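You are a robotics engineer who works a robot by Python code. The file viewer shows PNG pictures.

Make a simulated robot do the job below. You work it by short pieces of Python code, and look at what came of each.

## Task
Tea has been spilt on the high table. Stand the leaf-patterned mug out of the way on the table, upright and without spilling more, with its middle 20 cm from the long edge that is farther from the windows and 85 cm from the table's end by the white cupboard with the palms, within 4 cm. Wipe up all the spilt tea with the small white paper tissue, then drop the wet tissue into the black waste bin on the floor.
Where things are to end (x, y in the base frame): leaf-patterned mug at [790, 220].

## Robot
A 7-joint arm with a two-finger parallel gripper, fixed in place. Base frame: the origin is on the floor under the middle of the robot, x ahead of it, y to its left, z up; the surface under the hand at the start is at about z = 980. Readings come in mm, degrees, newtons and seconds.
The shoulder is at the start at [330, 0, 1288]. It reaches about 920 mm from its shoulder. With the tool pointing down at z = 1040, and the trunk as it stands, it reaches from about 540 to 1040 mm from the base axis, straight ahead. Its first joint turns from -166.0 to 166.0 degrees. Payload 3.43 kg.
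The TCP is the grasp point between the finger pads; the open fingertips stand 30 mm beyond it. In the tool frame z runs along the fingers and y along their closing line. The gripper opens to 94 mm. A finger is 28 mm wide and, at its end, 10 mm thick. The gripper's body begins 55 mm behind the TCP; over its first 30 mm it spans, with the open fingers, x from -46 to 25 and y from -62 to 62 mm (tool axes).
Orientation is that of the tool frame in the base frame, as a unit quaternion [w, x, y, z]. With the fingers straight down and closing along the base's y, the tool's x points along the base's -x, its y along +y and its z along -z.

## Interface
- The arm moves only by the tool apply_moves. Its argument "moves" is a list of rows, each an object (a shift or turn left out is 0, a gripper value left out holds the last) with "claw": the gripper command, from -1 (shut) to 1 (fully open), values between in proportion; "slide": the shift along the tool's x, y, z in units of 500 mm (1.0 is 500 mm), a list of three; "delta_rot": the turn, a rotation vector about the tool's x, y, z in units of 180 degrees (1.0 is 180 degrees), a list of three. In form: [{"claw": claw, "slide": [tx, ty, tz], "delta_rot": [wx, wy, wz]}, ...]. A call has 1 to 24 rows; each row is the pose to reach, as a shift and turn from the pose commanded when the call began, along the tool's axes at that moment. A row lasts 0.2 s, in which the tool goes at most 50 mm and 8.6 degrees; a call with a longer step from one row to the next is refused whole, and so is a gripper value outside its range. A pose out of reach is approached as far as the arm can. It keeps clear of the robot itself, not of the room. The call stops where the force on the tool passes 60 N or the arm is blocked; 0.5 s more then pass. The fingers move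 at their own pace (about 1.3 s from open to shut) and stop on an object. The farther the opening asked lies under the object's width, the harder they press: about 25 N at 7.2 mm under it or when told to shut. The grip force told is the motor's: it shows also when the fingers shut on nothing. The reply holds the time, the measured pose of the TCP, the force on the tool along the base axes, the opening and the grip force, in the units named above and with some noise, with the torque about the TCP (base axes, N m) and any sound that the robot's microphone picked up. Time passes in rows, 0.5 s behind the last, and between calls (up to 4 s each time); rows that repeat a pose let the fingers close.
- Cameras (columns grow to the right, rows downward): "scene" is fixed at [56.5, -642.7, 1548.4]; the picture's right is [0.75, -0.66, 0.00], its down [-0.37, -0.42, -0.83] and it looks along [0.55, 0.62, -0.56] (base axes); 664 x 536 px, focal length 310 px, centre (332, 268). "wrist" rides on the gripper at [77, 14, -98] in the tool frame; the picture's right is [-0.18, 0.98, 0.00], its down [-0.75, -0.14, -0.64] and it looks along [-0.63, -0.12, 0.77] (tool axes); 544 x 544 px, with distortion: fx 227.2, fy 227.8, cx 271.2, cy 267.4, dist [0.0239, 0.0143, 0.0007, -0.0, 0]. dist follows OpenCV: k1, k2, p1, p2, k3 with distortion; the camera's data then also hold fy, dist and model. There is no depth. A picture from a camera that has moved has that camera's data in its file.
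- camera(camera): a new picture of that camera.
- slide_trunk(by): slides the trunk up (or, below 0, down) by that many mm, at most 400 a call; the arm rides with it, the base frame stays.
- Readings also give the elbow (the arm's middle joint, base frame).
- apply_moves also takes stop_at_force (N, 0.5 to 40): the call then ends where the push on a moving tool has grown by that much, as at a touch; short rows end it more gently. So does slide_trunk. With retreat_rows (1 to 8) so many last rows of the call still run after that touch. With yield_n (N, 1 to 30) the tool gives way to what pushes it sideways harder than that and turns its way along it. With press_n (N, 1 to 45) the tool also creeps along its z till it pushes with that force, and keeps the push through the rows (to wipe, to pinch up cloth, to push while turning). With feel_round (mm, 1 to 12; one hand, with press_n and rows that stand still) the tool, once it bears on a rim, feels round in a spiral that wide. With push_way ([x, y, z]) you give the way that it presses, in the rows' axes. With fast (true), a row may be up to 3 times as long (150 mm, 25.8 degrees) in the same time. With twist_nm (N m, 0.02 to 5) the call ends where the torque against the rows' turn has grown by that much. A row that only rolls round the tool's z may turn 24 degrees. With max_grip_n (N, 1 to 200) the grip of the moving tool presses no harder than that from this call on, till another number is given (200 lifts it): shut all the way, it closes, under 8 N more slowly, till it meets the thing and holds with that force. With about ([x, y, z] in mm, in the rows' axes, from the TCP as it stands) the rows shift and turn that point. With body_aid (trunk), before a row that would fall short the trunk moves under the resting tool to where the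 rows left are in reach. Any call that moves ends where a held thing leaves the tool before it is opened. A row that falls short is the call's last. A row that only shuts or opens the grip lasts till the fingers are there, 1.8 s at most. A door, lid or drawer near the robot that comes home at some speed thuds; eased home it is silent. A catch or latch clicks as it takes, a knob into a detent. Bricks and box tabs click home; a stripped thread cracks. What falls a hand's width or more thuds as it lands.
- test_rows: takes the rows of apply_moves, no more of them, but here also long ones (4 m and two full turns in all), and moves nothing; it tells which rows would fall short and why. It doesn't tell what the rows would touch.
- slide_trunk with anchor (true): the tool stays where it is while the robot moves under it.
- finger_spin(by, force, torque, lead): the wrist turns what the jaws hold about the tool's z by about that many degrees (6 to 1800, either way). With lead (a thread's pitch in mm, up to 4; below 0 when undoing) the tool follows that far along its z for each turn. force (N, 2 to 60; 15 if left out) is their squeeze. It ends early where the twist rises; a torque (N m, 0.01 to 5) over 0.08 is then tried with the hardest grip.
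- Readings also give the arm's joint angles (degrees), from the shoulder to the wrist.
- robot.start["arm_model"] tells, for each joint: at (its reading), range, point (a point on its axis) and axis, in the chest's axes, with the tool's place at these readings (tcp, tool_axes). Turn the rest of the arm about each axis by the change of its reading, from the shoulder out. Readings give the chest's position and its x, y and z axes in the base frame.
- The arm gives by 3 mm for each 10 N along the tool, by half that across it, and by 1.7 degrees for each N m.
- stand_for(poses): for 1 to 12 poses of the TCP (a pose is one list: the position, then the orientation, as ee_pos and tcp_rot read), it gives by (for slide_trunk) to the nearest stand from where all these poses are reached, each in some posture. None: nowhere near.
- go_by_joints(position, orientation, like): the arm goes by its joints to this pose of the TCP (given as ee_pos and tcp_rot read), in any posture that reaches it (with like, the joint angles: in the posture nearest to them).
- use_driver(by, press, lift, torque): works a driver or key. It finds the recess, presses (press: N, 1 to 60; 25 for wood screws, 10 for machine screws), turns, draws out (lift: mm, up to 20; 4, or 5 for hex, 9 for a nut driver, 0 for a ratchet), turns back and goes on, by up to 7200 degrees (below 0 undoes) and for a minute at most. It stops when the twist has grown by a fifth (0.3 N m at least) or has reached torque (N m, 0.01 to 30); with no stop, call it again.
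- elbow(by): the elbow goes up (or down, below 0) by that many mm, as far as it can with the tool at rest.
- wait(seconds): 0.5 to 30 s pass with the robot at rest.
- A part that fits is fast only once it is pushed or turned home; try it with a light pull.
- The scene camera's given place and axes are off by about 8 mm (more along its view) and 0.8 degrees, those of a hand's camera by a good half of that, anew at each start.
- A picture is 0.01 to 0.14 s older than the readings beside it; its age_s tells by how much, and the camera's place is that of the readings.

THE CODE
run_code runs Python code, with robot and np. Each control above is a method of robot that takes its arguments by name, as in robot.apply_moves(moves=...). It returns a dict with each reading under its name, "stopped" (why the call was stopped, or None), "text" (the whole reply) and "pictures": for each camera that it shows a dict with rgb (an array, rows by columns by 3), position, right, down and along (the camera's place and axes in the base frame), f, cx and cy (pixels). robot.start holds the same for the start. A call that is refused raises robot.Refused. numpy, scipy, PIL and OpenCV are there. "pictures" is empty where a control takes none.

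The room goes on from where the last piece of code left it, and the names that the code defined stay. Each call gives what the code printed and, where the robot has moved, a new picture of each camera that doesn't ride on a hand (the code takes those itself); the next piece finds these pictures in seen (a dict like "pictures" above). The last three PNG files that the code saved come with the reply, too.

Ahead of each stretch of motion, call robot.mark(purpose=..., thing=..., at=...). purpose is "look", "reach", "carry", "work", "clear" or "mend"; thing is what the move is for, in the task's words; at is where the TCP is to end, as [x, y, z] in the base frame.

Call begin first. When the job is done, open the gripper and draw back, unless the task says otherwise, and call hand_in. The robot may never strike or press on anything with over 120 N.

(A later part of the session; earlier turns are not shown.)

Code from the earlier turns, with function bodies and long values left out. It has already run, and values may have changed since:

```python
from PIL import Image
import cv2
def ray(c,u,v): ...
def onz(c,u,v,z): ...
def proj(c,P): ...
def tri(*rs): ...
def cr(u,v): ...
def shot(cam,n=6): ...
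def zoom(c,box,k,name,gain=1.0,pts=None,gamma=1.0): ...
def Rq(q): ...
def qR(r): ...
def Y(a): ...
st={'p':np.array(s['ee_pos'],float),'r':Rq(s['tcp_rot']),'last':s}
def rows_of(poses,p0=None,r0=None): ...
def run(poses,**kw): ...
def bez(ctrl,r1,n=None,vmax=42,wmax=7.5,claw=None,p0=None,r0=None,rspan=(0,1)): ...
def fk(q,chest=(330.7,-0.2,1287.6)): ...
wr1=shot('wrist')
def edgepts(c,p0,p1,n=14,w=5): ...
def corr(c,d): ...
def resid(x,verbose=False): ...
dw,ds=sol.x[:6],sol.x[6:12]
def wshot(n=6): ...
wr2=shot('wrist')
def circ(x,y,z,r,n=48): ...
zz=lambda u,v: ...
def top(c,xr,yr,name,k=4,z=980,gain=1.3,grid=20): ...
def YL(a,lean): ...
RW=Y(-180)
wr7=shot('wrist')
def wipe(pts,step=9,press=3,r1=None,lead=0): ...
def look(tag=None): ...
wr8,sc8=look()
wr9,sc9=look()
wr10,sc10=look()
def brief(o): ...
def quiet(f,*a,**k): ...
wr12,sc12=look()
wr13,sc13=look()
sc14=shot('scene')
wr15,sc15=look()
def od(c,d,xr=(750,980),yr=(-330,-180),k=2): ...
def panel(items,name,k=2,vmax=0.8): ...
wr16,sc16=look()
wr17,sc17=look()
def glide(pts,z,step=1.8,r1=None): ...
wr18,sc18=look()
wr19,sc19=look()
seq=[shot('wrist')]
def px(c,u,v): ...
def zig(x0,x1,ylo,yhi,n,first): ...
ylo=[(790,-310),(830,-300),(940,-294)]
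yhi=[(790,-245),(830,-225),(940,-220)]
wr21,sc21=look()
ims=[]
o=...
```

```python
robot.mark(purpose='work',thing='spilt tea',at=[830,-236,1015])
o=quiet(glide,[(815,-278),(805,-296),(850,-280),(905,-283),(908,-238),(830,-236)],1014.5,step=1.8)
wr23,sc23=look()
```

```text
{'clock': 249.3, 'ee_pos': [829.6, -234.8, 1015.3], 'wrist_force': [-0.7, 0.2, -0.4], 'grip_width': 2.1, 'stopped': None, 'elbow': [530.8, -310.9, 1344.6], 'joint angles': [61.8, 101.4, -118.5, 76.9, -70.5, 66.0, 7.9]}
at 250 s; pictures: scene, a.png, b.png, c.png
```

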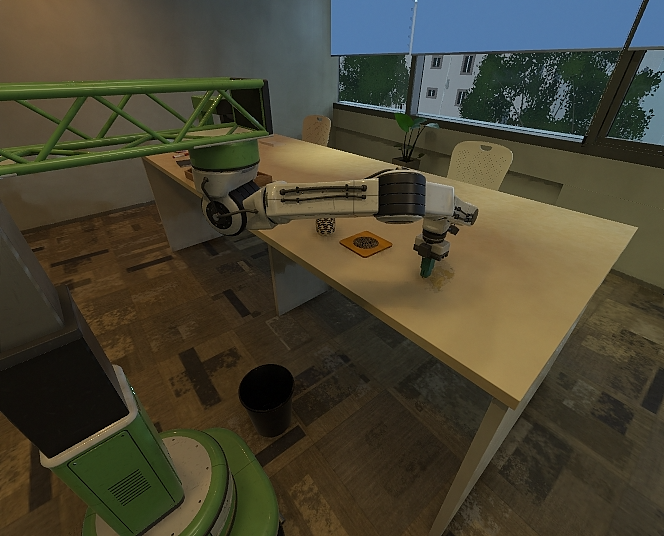

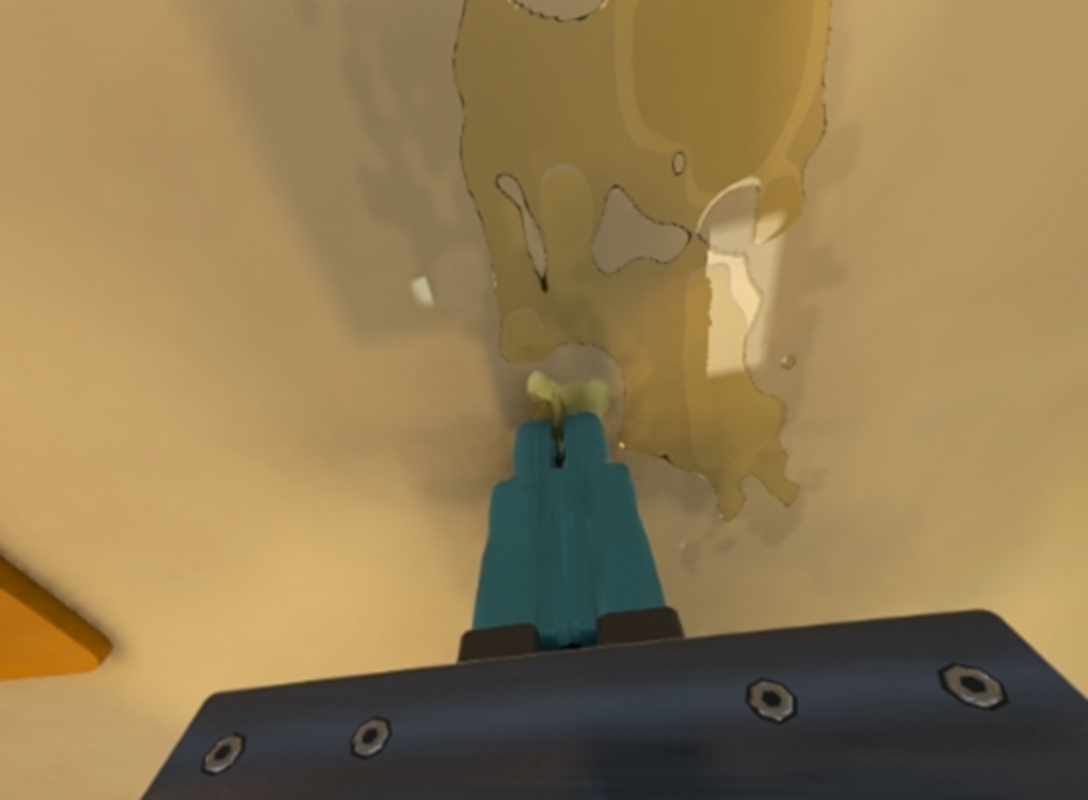

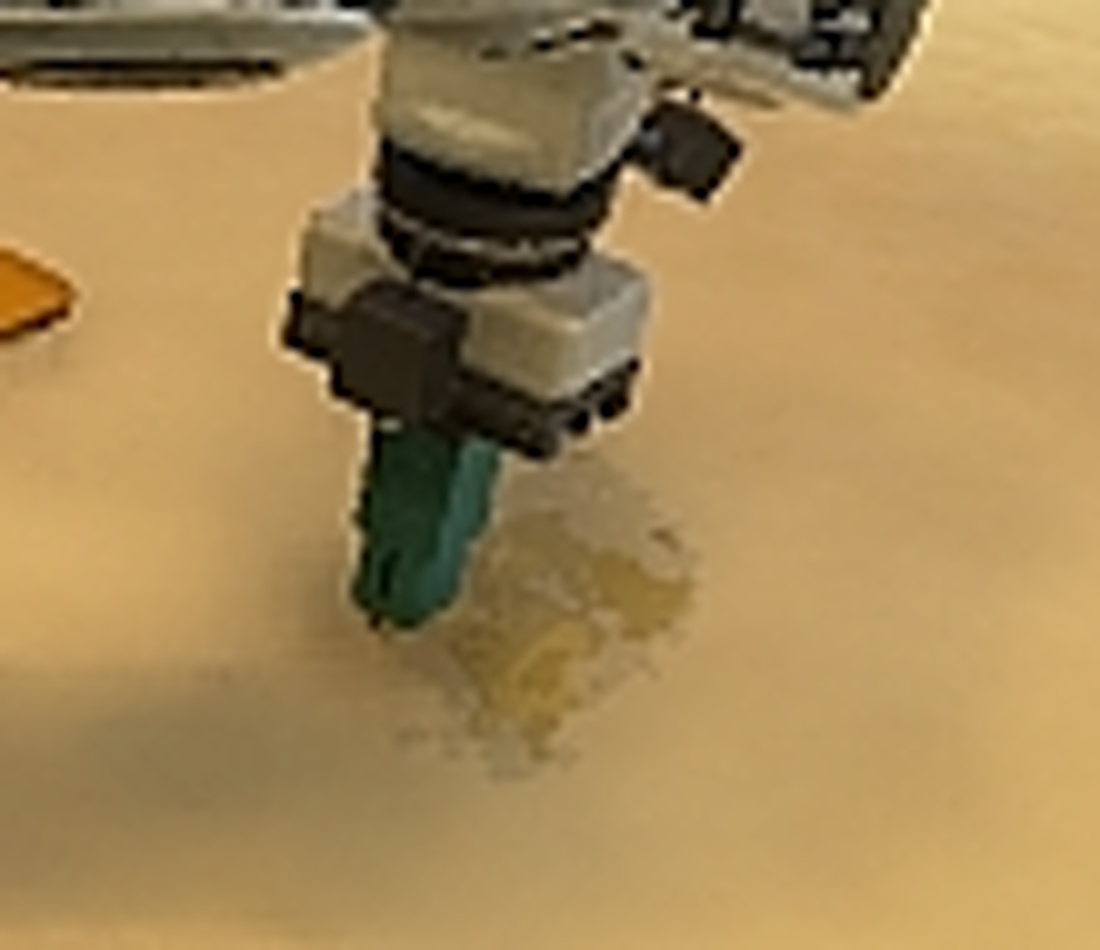

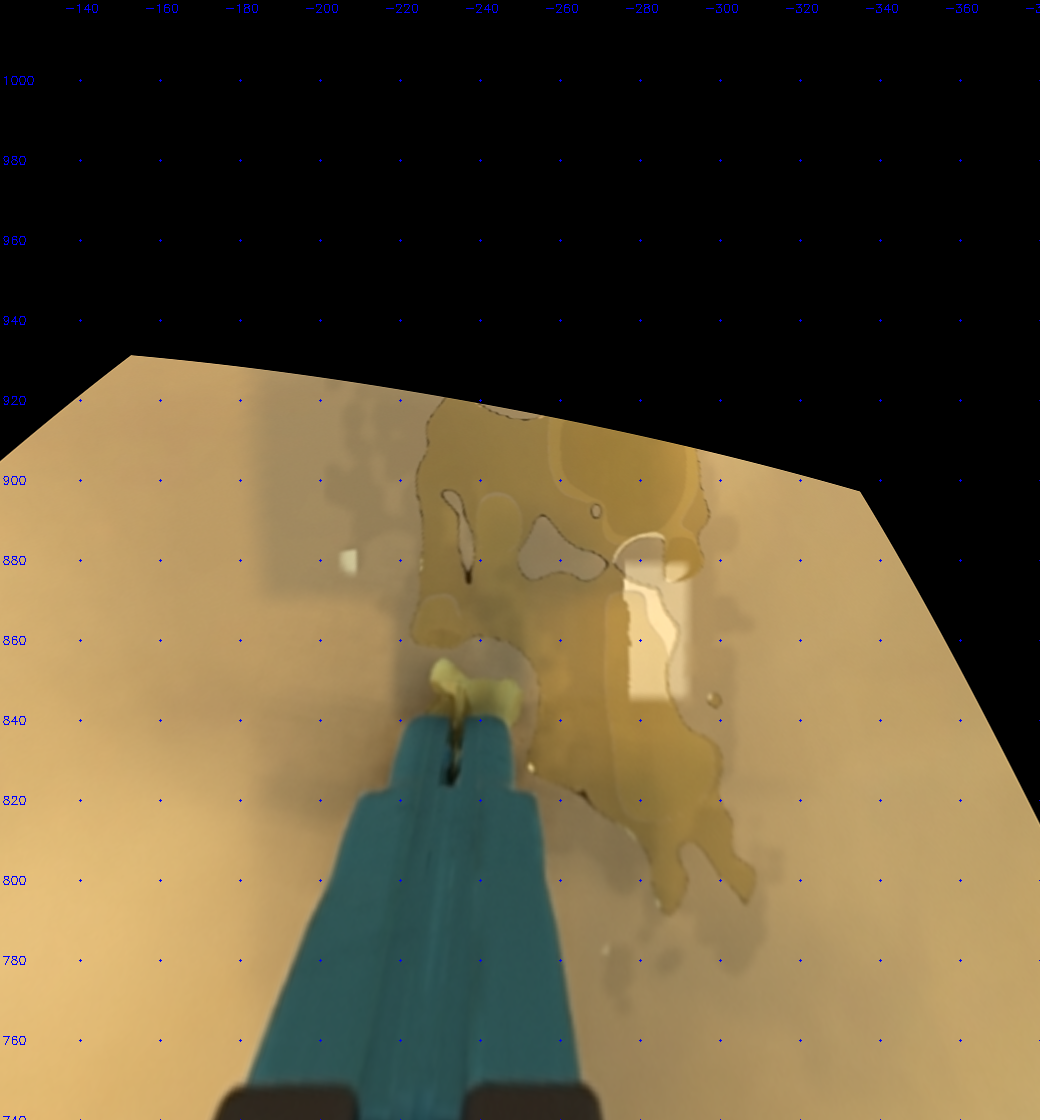

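```python
def lin(a): a=np.clip(a,1,255)/255.; return np.where(a<=0.04045,a/12.92,((a+0.055)/1.055)**2.4)
cols=[]
for c in (wr13,wr15,wr18,wr19,wr23):
    im=top(corr(c,dw),(770,930),(-330,-210),None,k=2.5); L=lin(im); m=np.log(L[...,1]/L[...,2])
    ref=np.median(m[150:330,-30:-5]); 
    v=np.clip((m-ref+0.2)/1.4,0,1); col=cv2.applyColorMap((v*255).astype(np.uint8),cv2.COLORMAP_TURBO)[...,::-1]
    cols.append(np.r_[np.clip(im*1.3,0,255).astype(np.uint8),col])
    g=lambda x,y:round(float(np.median(m[int((930-x)*2.5)-3:int((930-x)*2.5)+4,int((-210-y)*2.5)-3:int((-210-y)*2.5)+4])-ref),2)
    print(round(ref,2),[g(*p) for p in [(820,-287),(830,-292),(855,-273),(900,-278),(895,-237),(800,-304),(840,-265)]])
Image.fromarray(np.concatenate(cols,1)).save('a.png')
cols=[]
for c in (wr17,seq[0],seq[2],wr21):
    im=top(corr(c,dw),(940,975),(-235,-200),None,k=8); cols.append(np.clip(im*1.3,0,255).astype(np.uint8)); L=lin(im); m=np.log(L[...,1]/L[...,2]); b=np.median(m)
    print('pill area',((m-b)>0.35).sum()/64,'od',np.percentile(m-b,98.5).round(2))
Image.fromarray(np.concatenate(cols,1)).save('b.png')
for c,pi,po in [(wr1,(845,-240),(845,-200)),(wr9,(860,-230),(860,-200)),(wr9,(918,-222),(918,-195)),(wr9,(928,-256),(928,-310)),(wr9,(920,-280),(928,-310)),(wr10,(815,-275),(815,-320)),(wr10,(928,-256),(928,-310)),(wr10,(920,-280),(928,-310))]:
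    f=lambda p:lin(top(corr(c,dw),(p[0]-2,p[0]+2),(p[1]-2,p[1]+2),None,k=2)).mean((0,1))
    print(pi,np.round(-np.log(f(pi)/f(po)),2).tolist())
```

```text
0.89 [0.5, -0.03, 0.53, -0.89, -0.14, 0.0, 0.04]
0.88 [0.36, 0.49, 0.06, 0.51, 0.28, 0.44, 0.6]
0.88 [0.38, 0.42, 0.35, 0.38, 0.28, 0.37, 0.03]
0.88 [0.37, 0.52, 0.56, 0.47, 0.24, 0.39, 0.64]
0.88 [0.48, 0.52, 0.56, 0.62, 0.26, 0.38, 0.5]
pill area 48.265625 od 0.58
pill area 49.015625 od 0.6
pill area 48.21875 od 0.58
pill area 89.4375 od 0.73
(845, -240) [0.9900000095367432, 1.1799999475479126, 2.049999952316284]
(860, -230) [0.75, 0.9200000166893005, 2.319999933242798]
(918, -222) [0.44999998807907104, 0.5699999928474426, 2.200000047683716]
(928, -256) [0.550000011920929, 0.6499999761581421, 1.4199999570846558]
(920, -280) [0.3400000035762787, 0.36000001430511475, 0.800000011920929]
(815, -275) [0.800000011920929, 0.949999988079071, 2.380000114440918]
(928, -256) [0.1599999964237213, 0.27000001072883606, 1.090000033378601]
(920, -280) [-0.14000000059604645, -0.10000000149011612, 0.20999999344348907]
at 250 s; pictures: a.png, b.png
```

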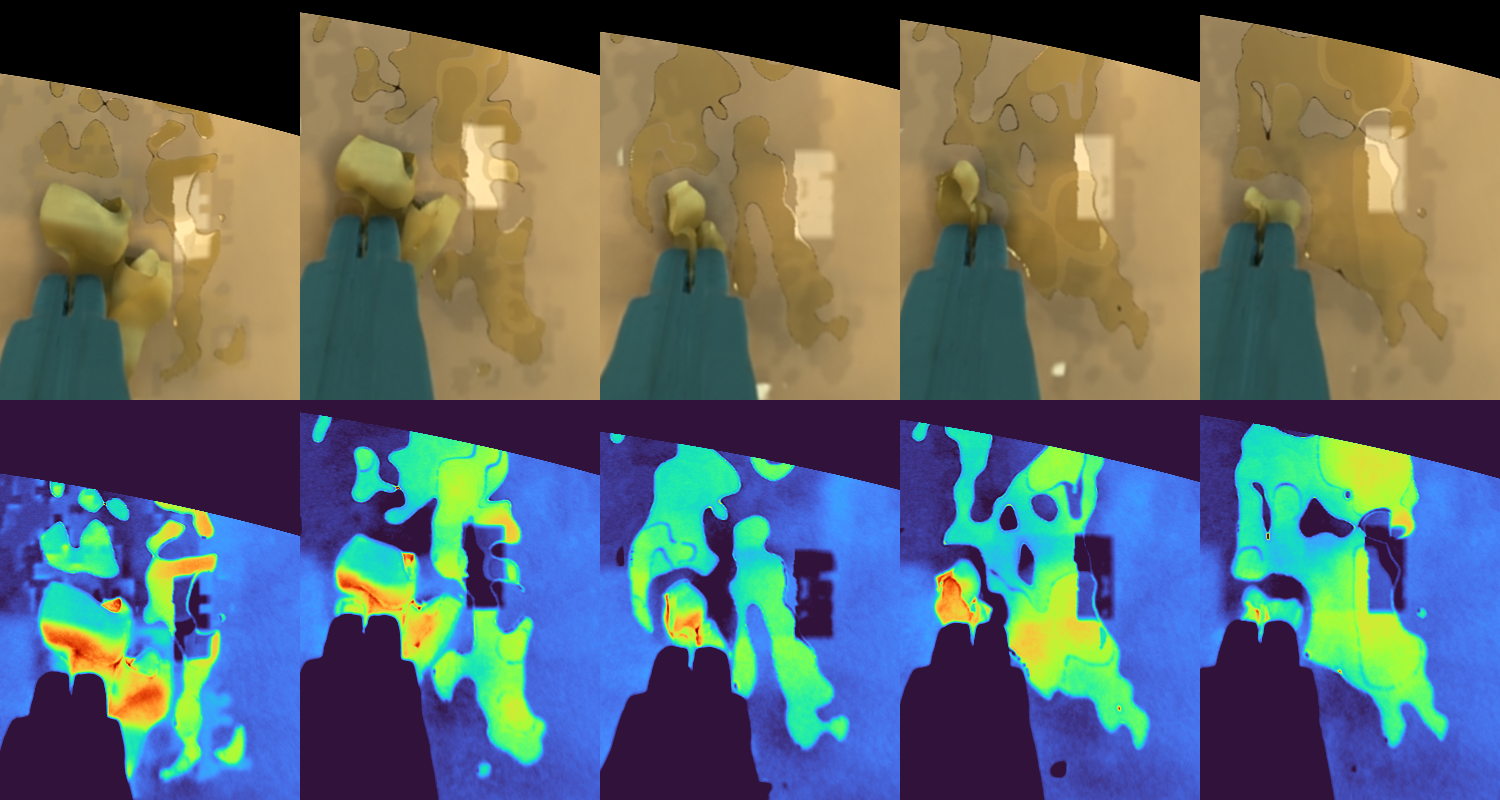

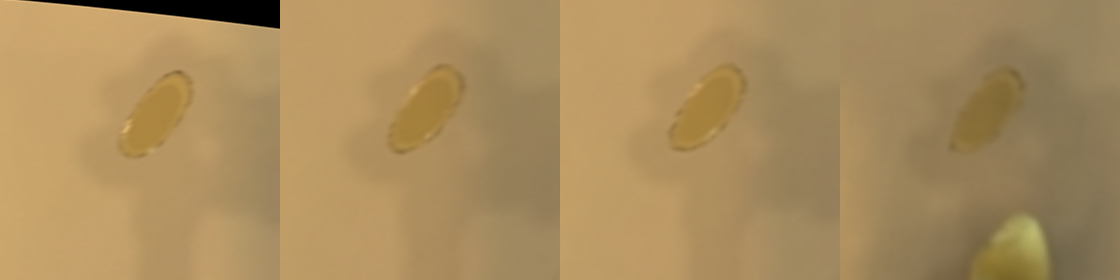

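```python
robot.mark(purpose='work',thing='spilt tea',at=[835,-280,1060])
o=quiet(run,bez([[830,-238,1050],[835,-280,1060]],RW,vmax=16,claw=-1))
wr24,sc24=look()
zoom(sc24,(415,245,465,300),20,'b.png',1.6);
```

```text
{'clock': 251.1, 'ee_pos': [835.6, -279.1, 1060.5], 'wrist_force': [-0.4, 0.7, -0.3], 'grip_width': 2.1, 'stopped': None, 'elbow': [518.8, -311.3, 1360.8], 'joint angles': [63.9, 103.6, -116.1, 71.2, -67.1, 71.1, 0.2]}
at 252 s; pictures: scene, a.png, c.png, b.png
```

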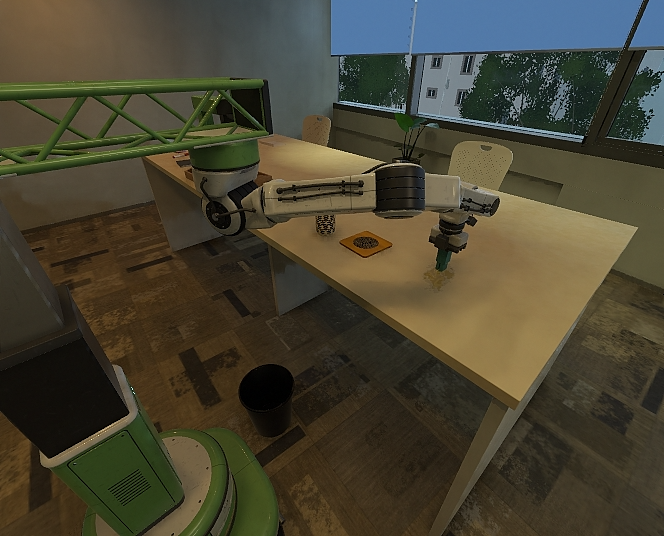

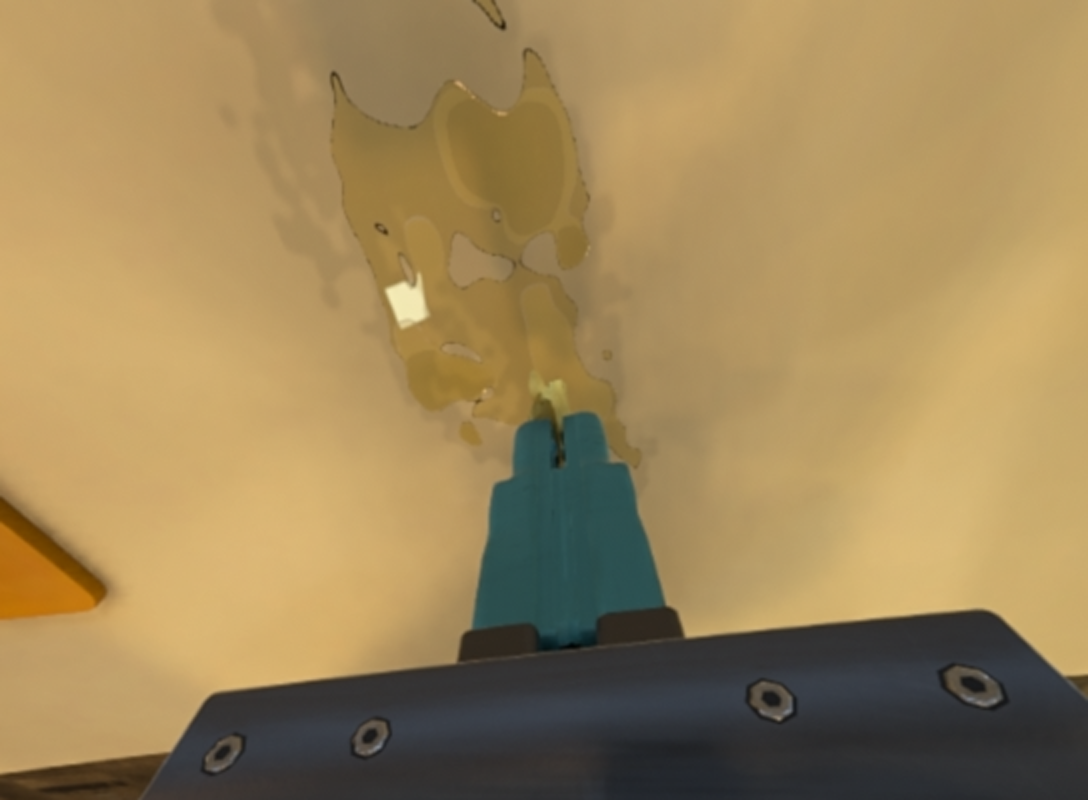

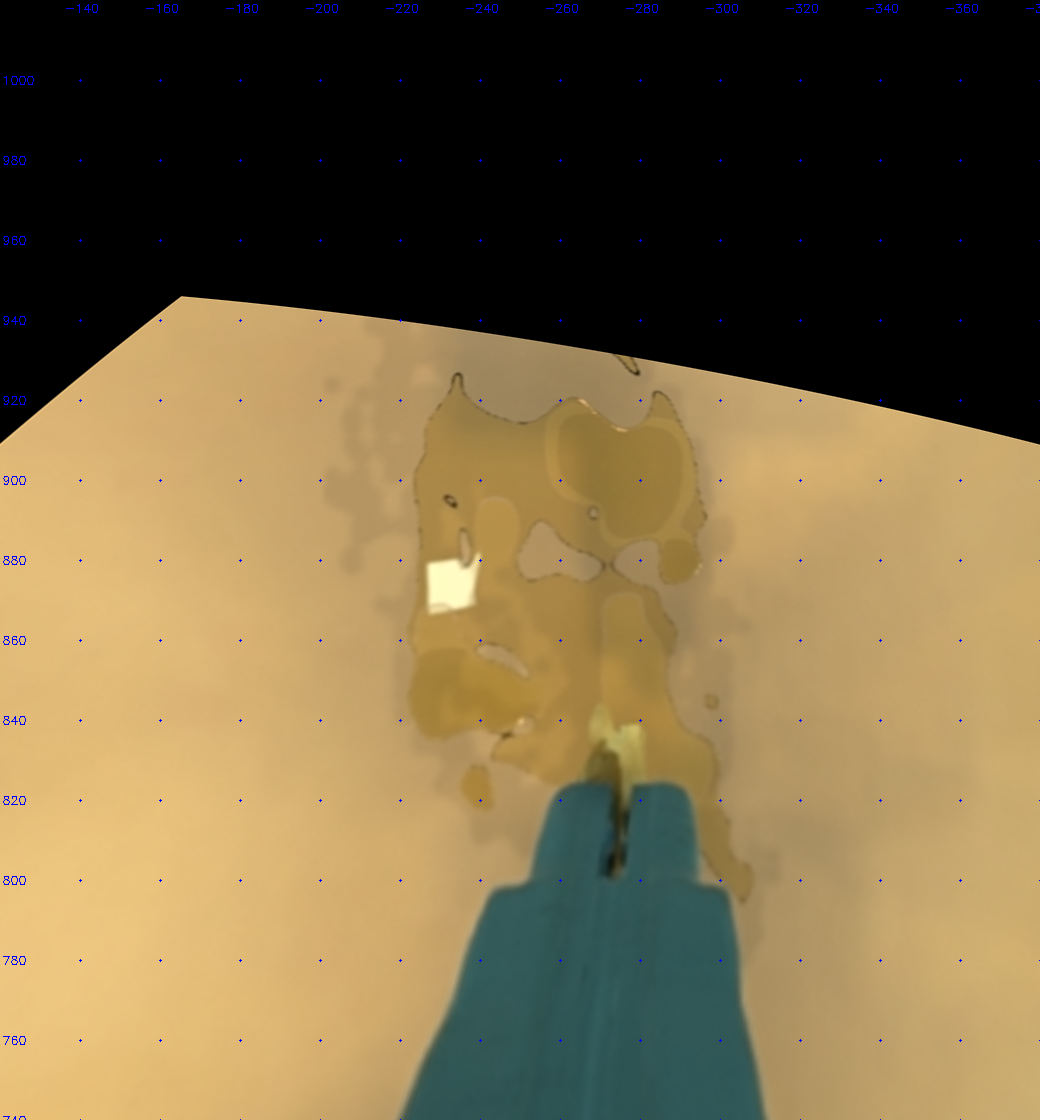

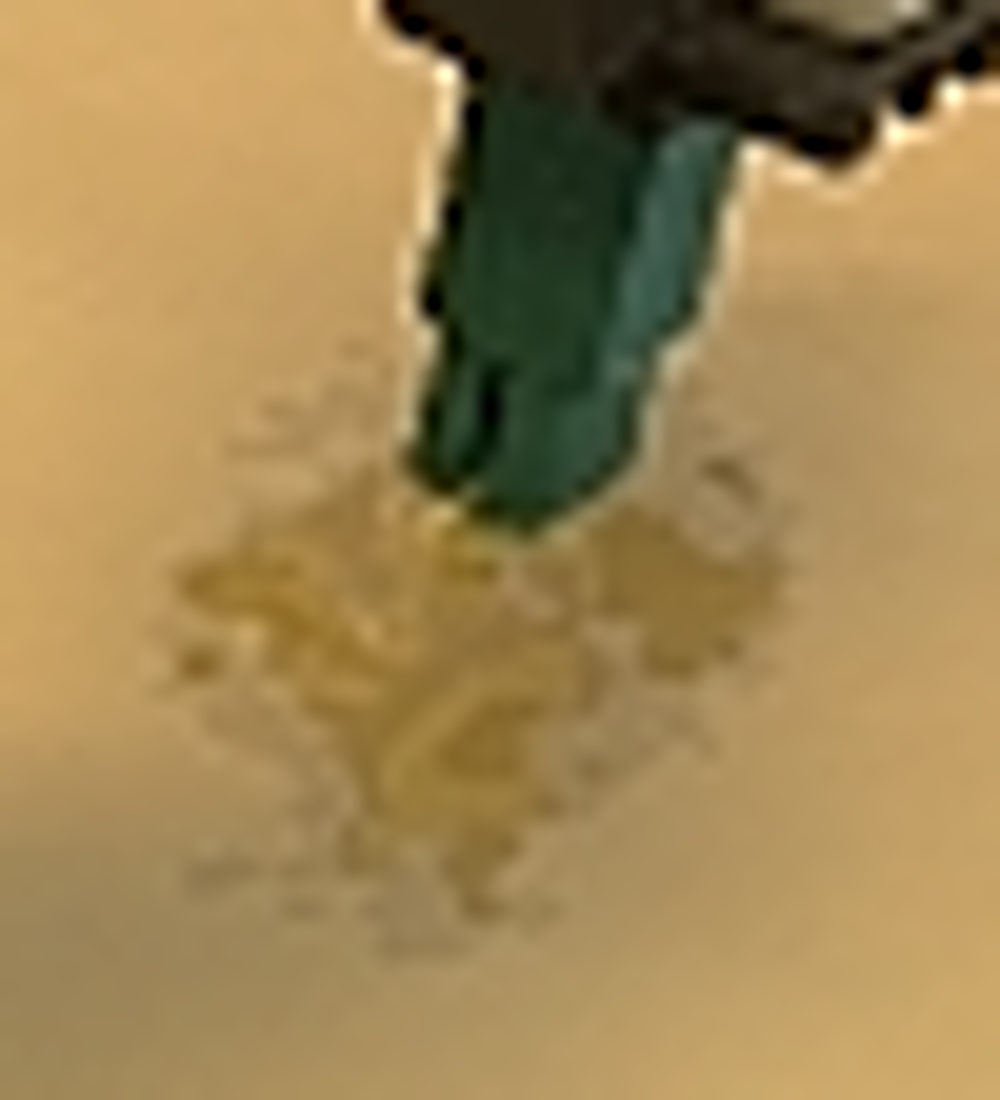

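```python
robot.mark(purpose='work',thing='spilt tea',at=[900,-277,1018])
o=quiet(run,bez([[898,-277,1058],[900,-277,1018.5]],RW,vmax=18,claw=-1))
wA=shot('wrist')
o=quiet(robot.wait,seconds=20); wB=shot('wrist'); sB=shot('scene')
robot.mark(purpose='work',thing='spilt tea',at=[845,-237,1018])
o=quiet(run,bez([[900,-277,1052],[845,-237,1052],[845,-237,1018]],RW,vmax=18,claw=-1))
wr25,sc25=look()
panel([(c,dw) for c in (wr23,wr24,wA,wB,wr25)],'b.png',vmax=0.7)
zoom(sB,(420,245,470,300),20,'a.png',1.6);
```

```text
{'clock': 253.4, 'ee_pos': [899.9, -278.5, 1017.9], 'wrist_force': [0.5, 0.1, -0.2], 'grip_width': 2.1, 'stopped': None, 'elbow': [581.3, -274.8, 1313.9], 'joint angles': [52.9, 96.0, -118.1, 52.3, -67.1, 72.3, -5.7]}
{'clock': 273.4, 'ee_pos': [900.1, -278.4, 1018.1], 'wrist_force': [-0.7, 0.3, 0.4], 'grip_width': 2.1, 'stopped': None, 'elbow': [581.3, -274.8, 1313.9], 'joint angles': [52.8, 96.0, -118.0, 52.3, -67.1, 72.3, -5.7]}
{'clock': 275.2, 'ee_pos': [844.5, -236.4, 1020.0], 'wrist_force': [-0.8, 0.6, 0.1], 'grip_width': 2.1, 'stopped': None, 'elbow': [539.4, -301.6, 1341.1], 'joint angles': [60.1, 100.7, -117.9, 73.6, -70.4, 67.2, 6.8]}
at 275 s; pictures: scene, c.png, b.png, a.png
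```

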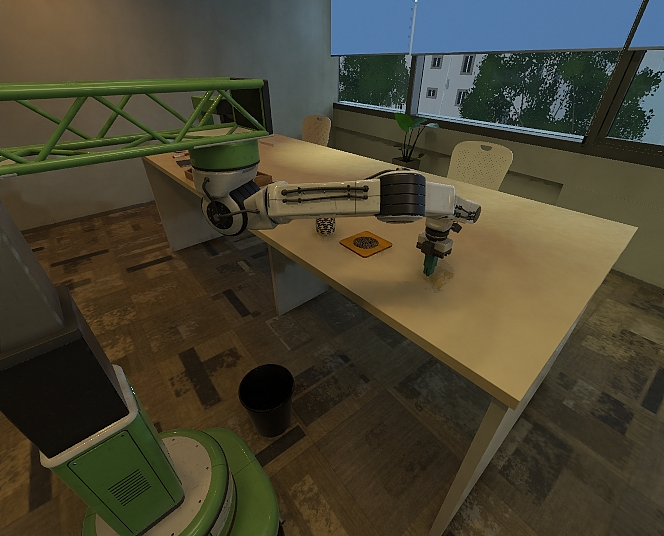

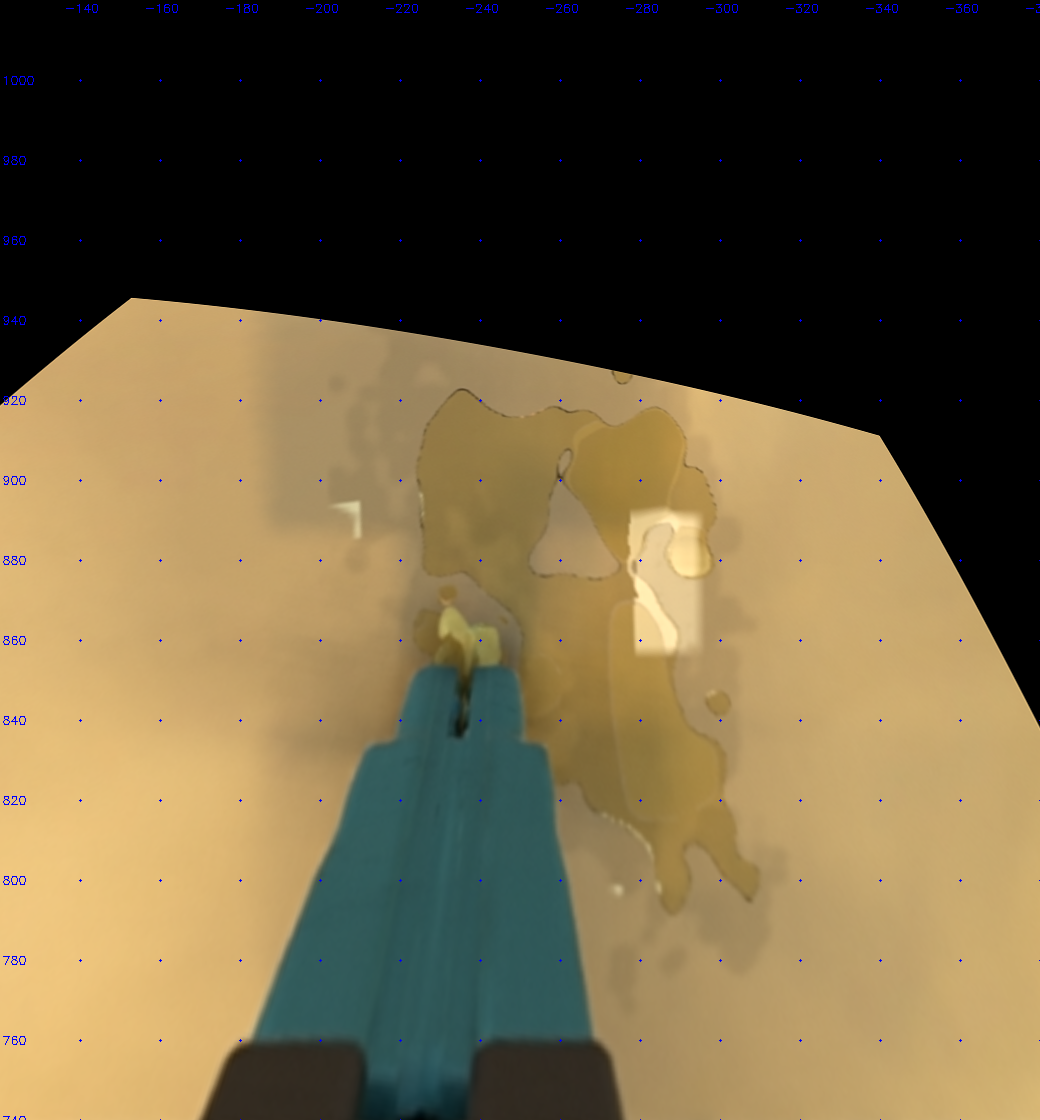

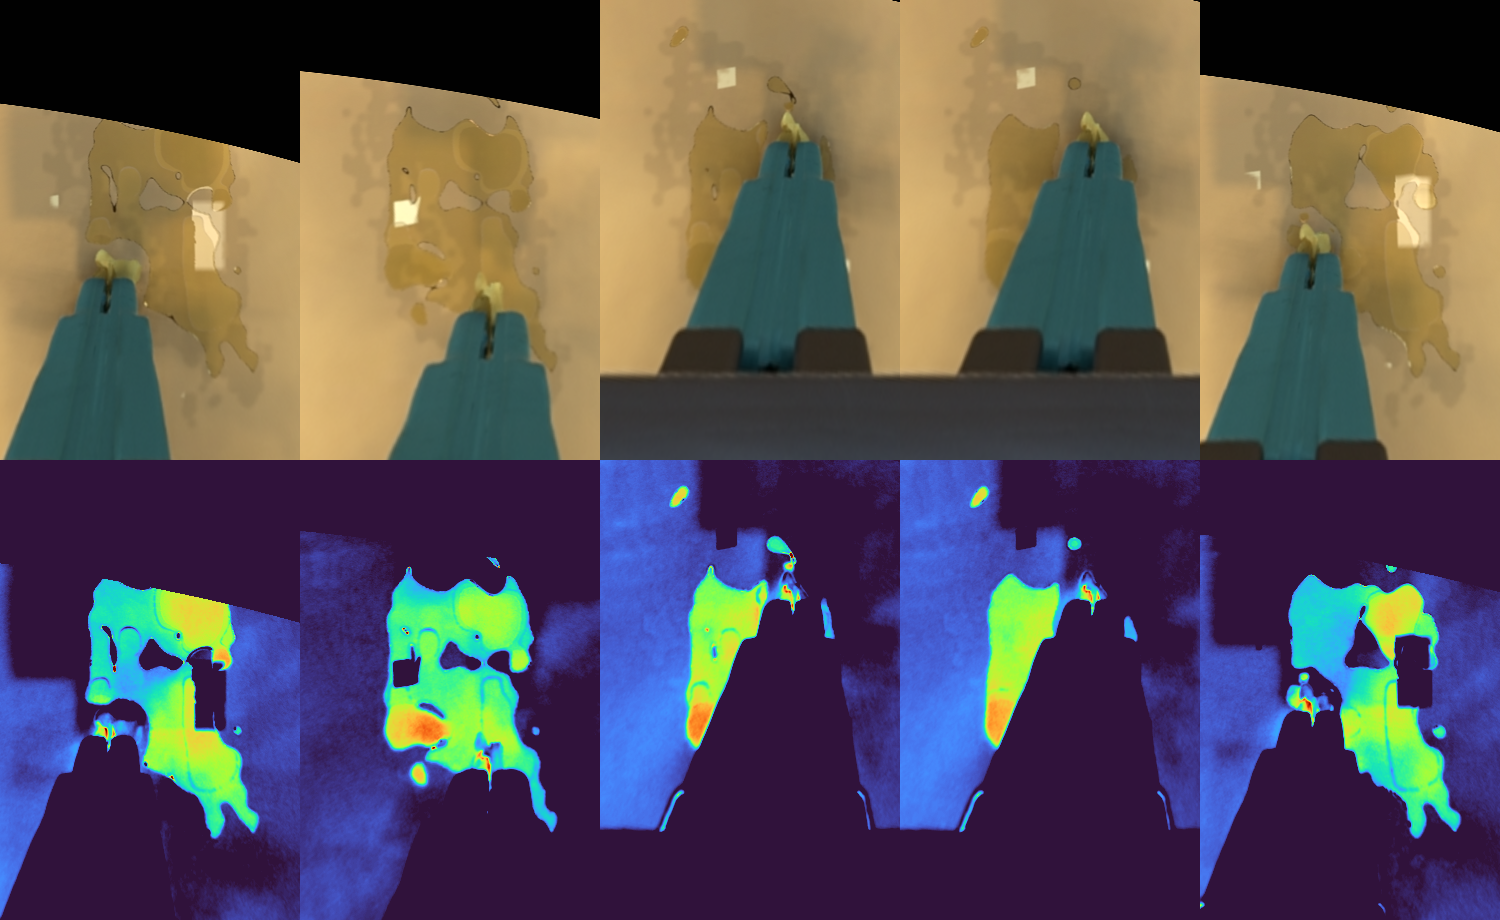

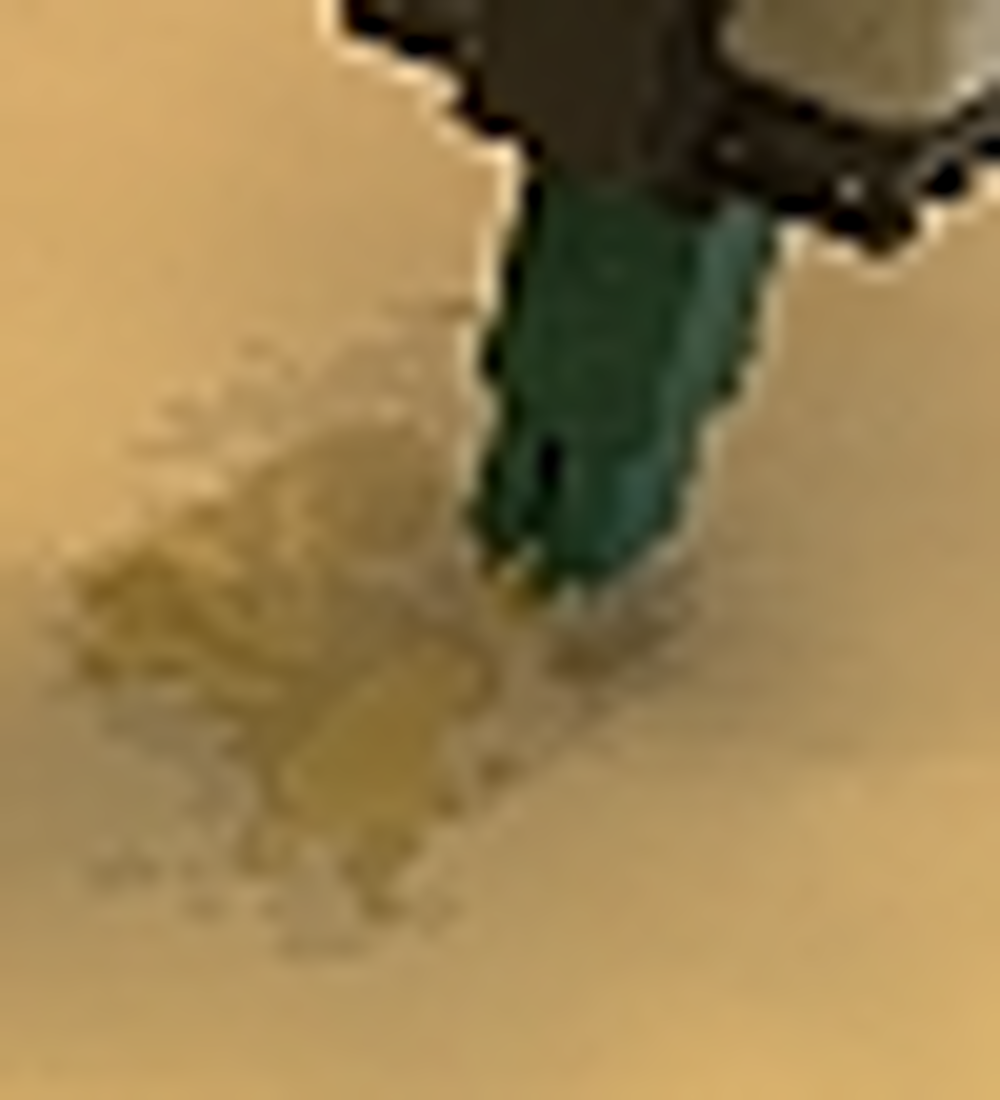

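```python
robot.mark(purpose='work',thing='small white paper tissue',at=[848,-250,1012])
o=quiet(run,[([846,-242,1016],RW,-1),([848,-250,1013.5],RW,-1)])
w0_=shot('wrist'); s0_=shot('scene')
o=quiet(run,[([848,-250,1013.5],RW,-1)]*14,press_n=20)
w1_=shot('wrist'); s1_=shot('scene')
def pair(cs,box,k,name,gain=1.4):
    x0,y0,x1,y1=box
    Image.fromarray(np.concatenate([cv2.resize(np.clip(c['rgb'][y0:y1,x0:x1]*gain,0,255).astype(np.uint8),None,fx=k,fy=k,interpolation=cv2.INTER_CUBIC) for c in cs],1)).save(name)
pair([w0_,w1_],(200,60,400,290),4,'a.png'); pair([s0_,s1_],(410,255,465,300),14,'b.png',1.6)
```

```text
{'clock': 276.2, 'ee_pos': [848.1, -248.9, 1014.2], 'wrist_force': [-0.2, -0.7, -0.3], 'grip_width': 2.1, 'stopped': None, 'elbow': [540.1, -304.1, 1331.5], 'joint angles': [60.2, 99.8, -118.1, 71.2, -70.3, 67.5, 4.6]}
{'clock': 279.2, 'ee_pos': [847.9, -249.0, 1011.8], 'wrist_force': [-4.3, 0.6, 19.8], 'grip_width': 2.1, 'stopped': None, 'elbow': [546.5, -301.7, 1329.1], 'joint angles': [60.0, 99.3, -118.1, 70.6, -70.1, 67.5, 4.2]}
at 279 s; pictures: scene, a.png, b.png
```

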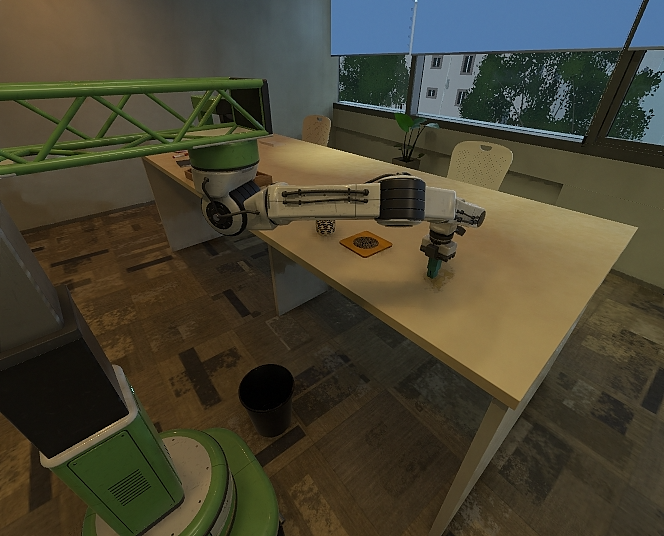

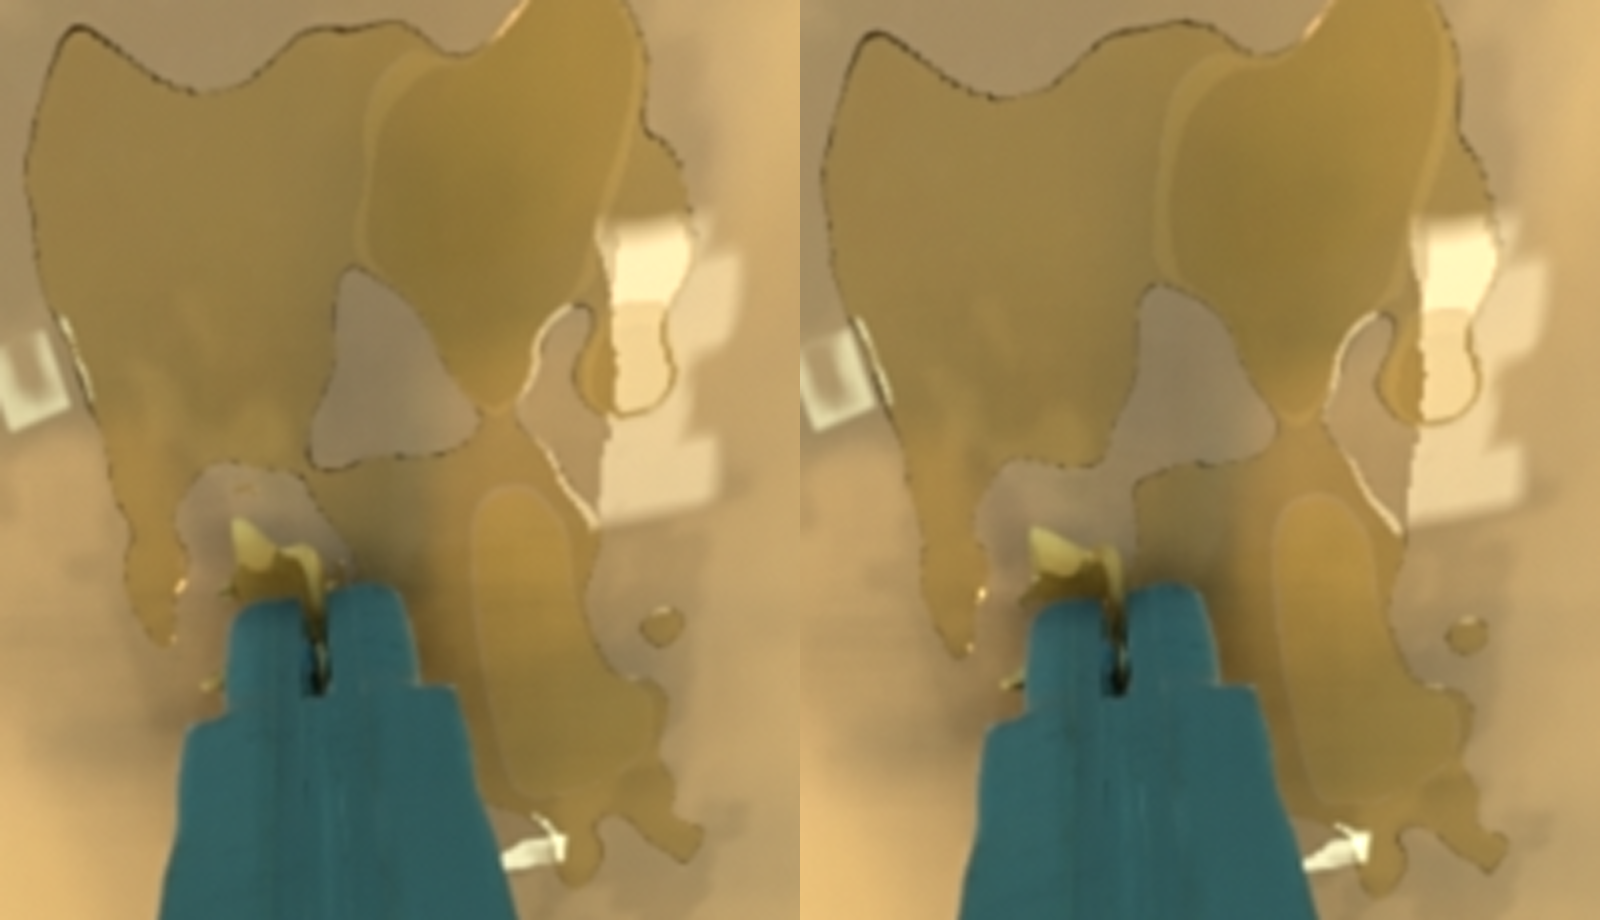

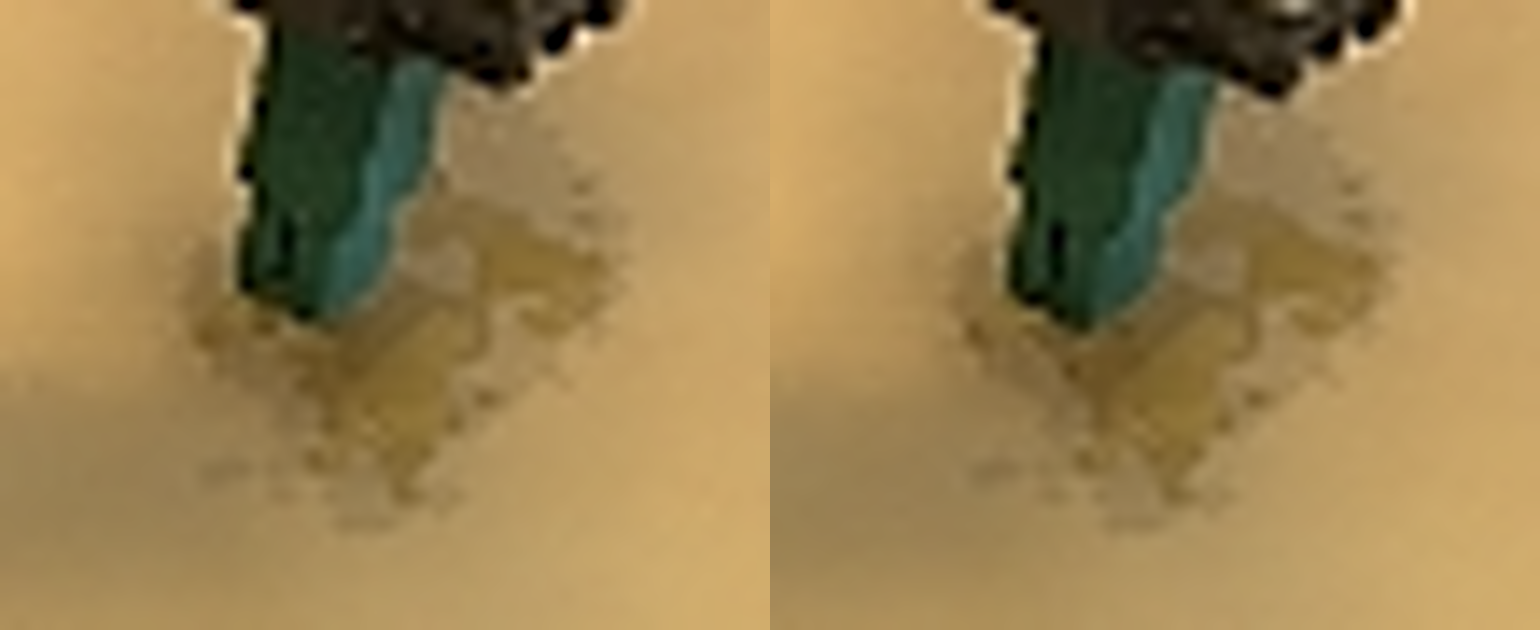

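```python
zoom(wr8,(120,0,310,240),5,'a.png',1.4)
pair([wr15,wr25,wA],(235,150,325,240),6,'b.png',1.5)
pair([wr7,wr2],(200,100,370,330),4,'c.png',1.5)
```

```text
at 279 s; pictures: a.png, b.png, c.png
```

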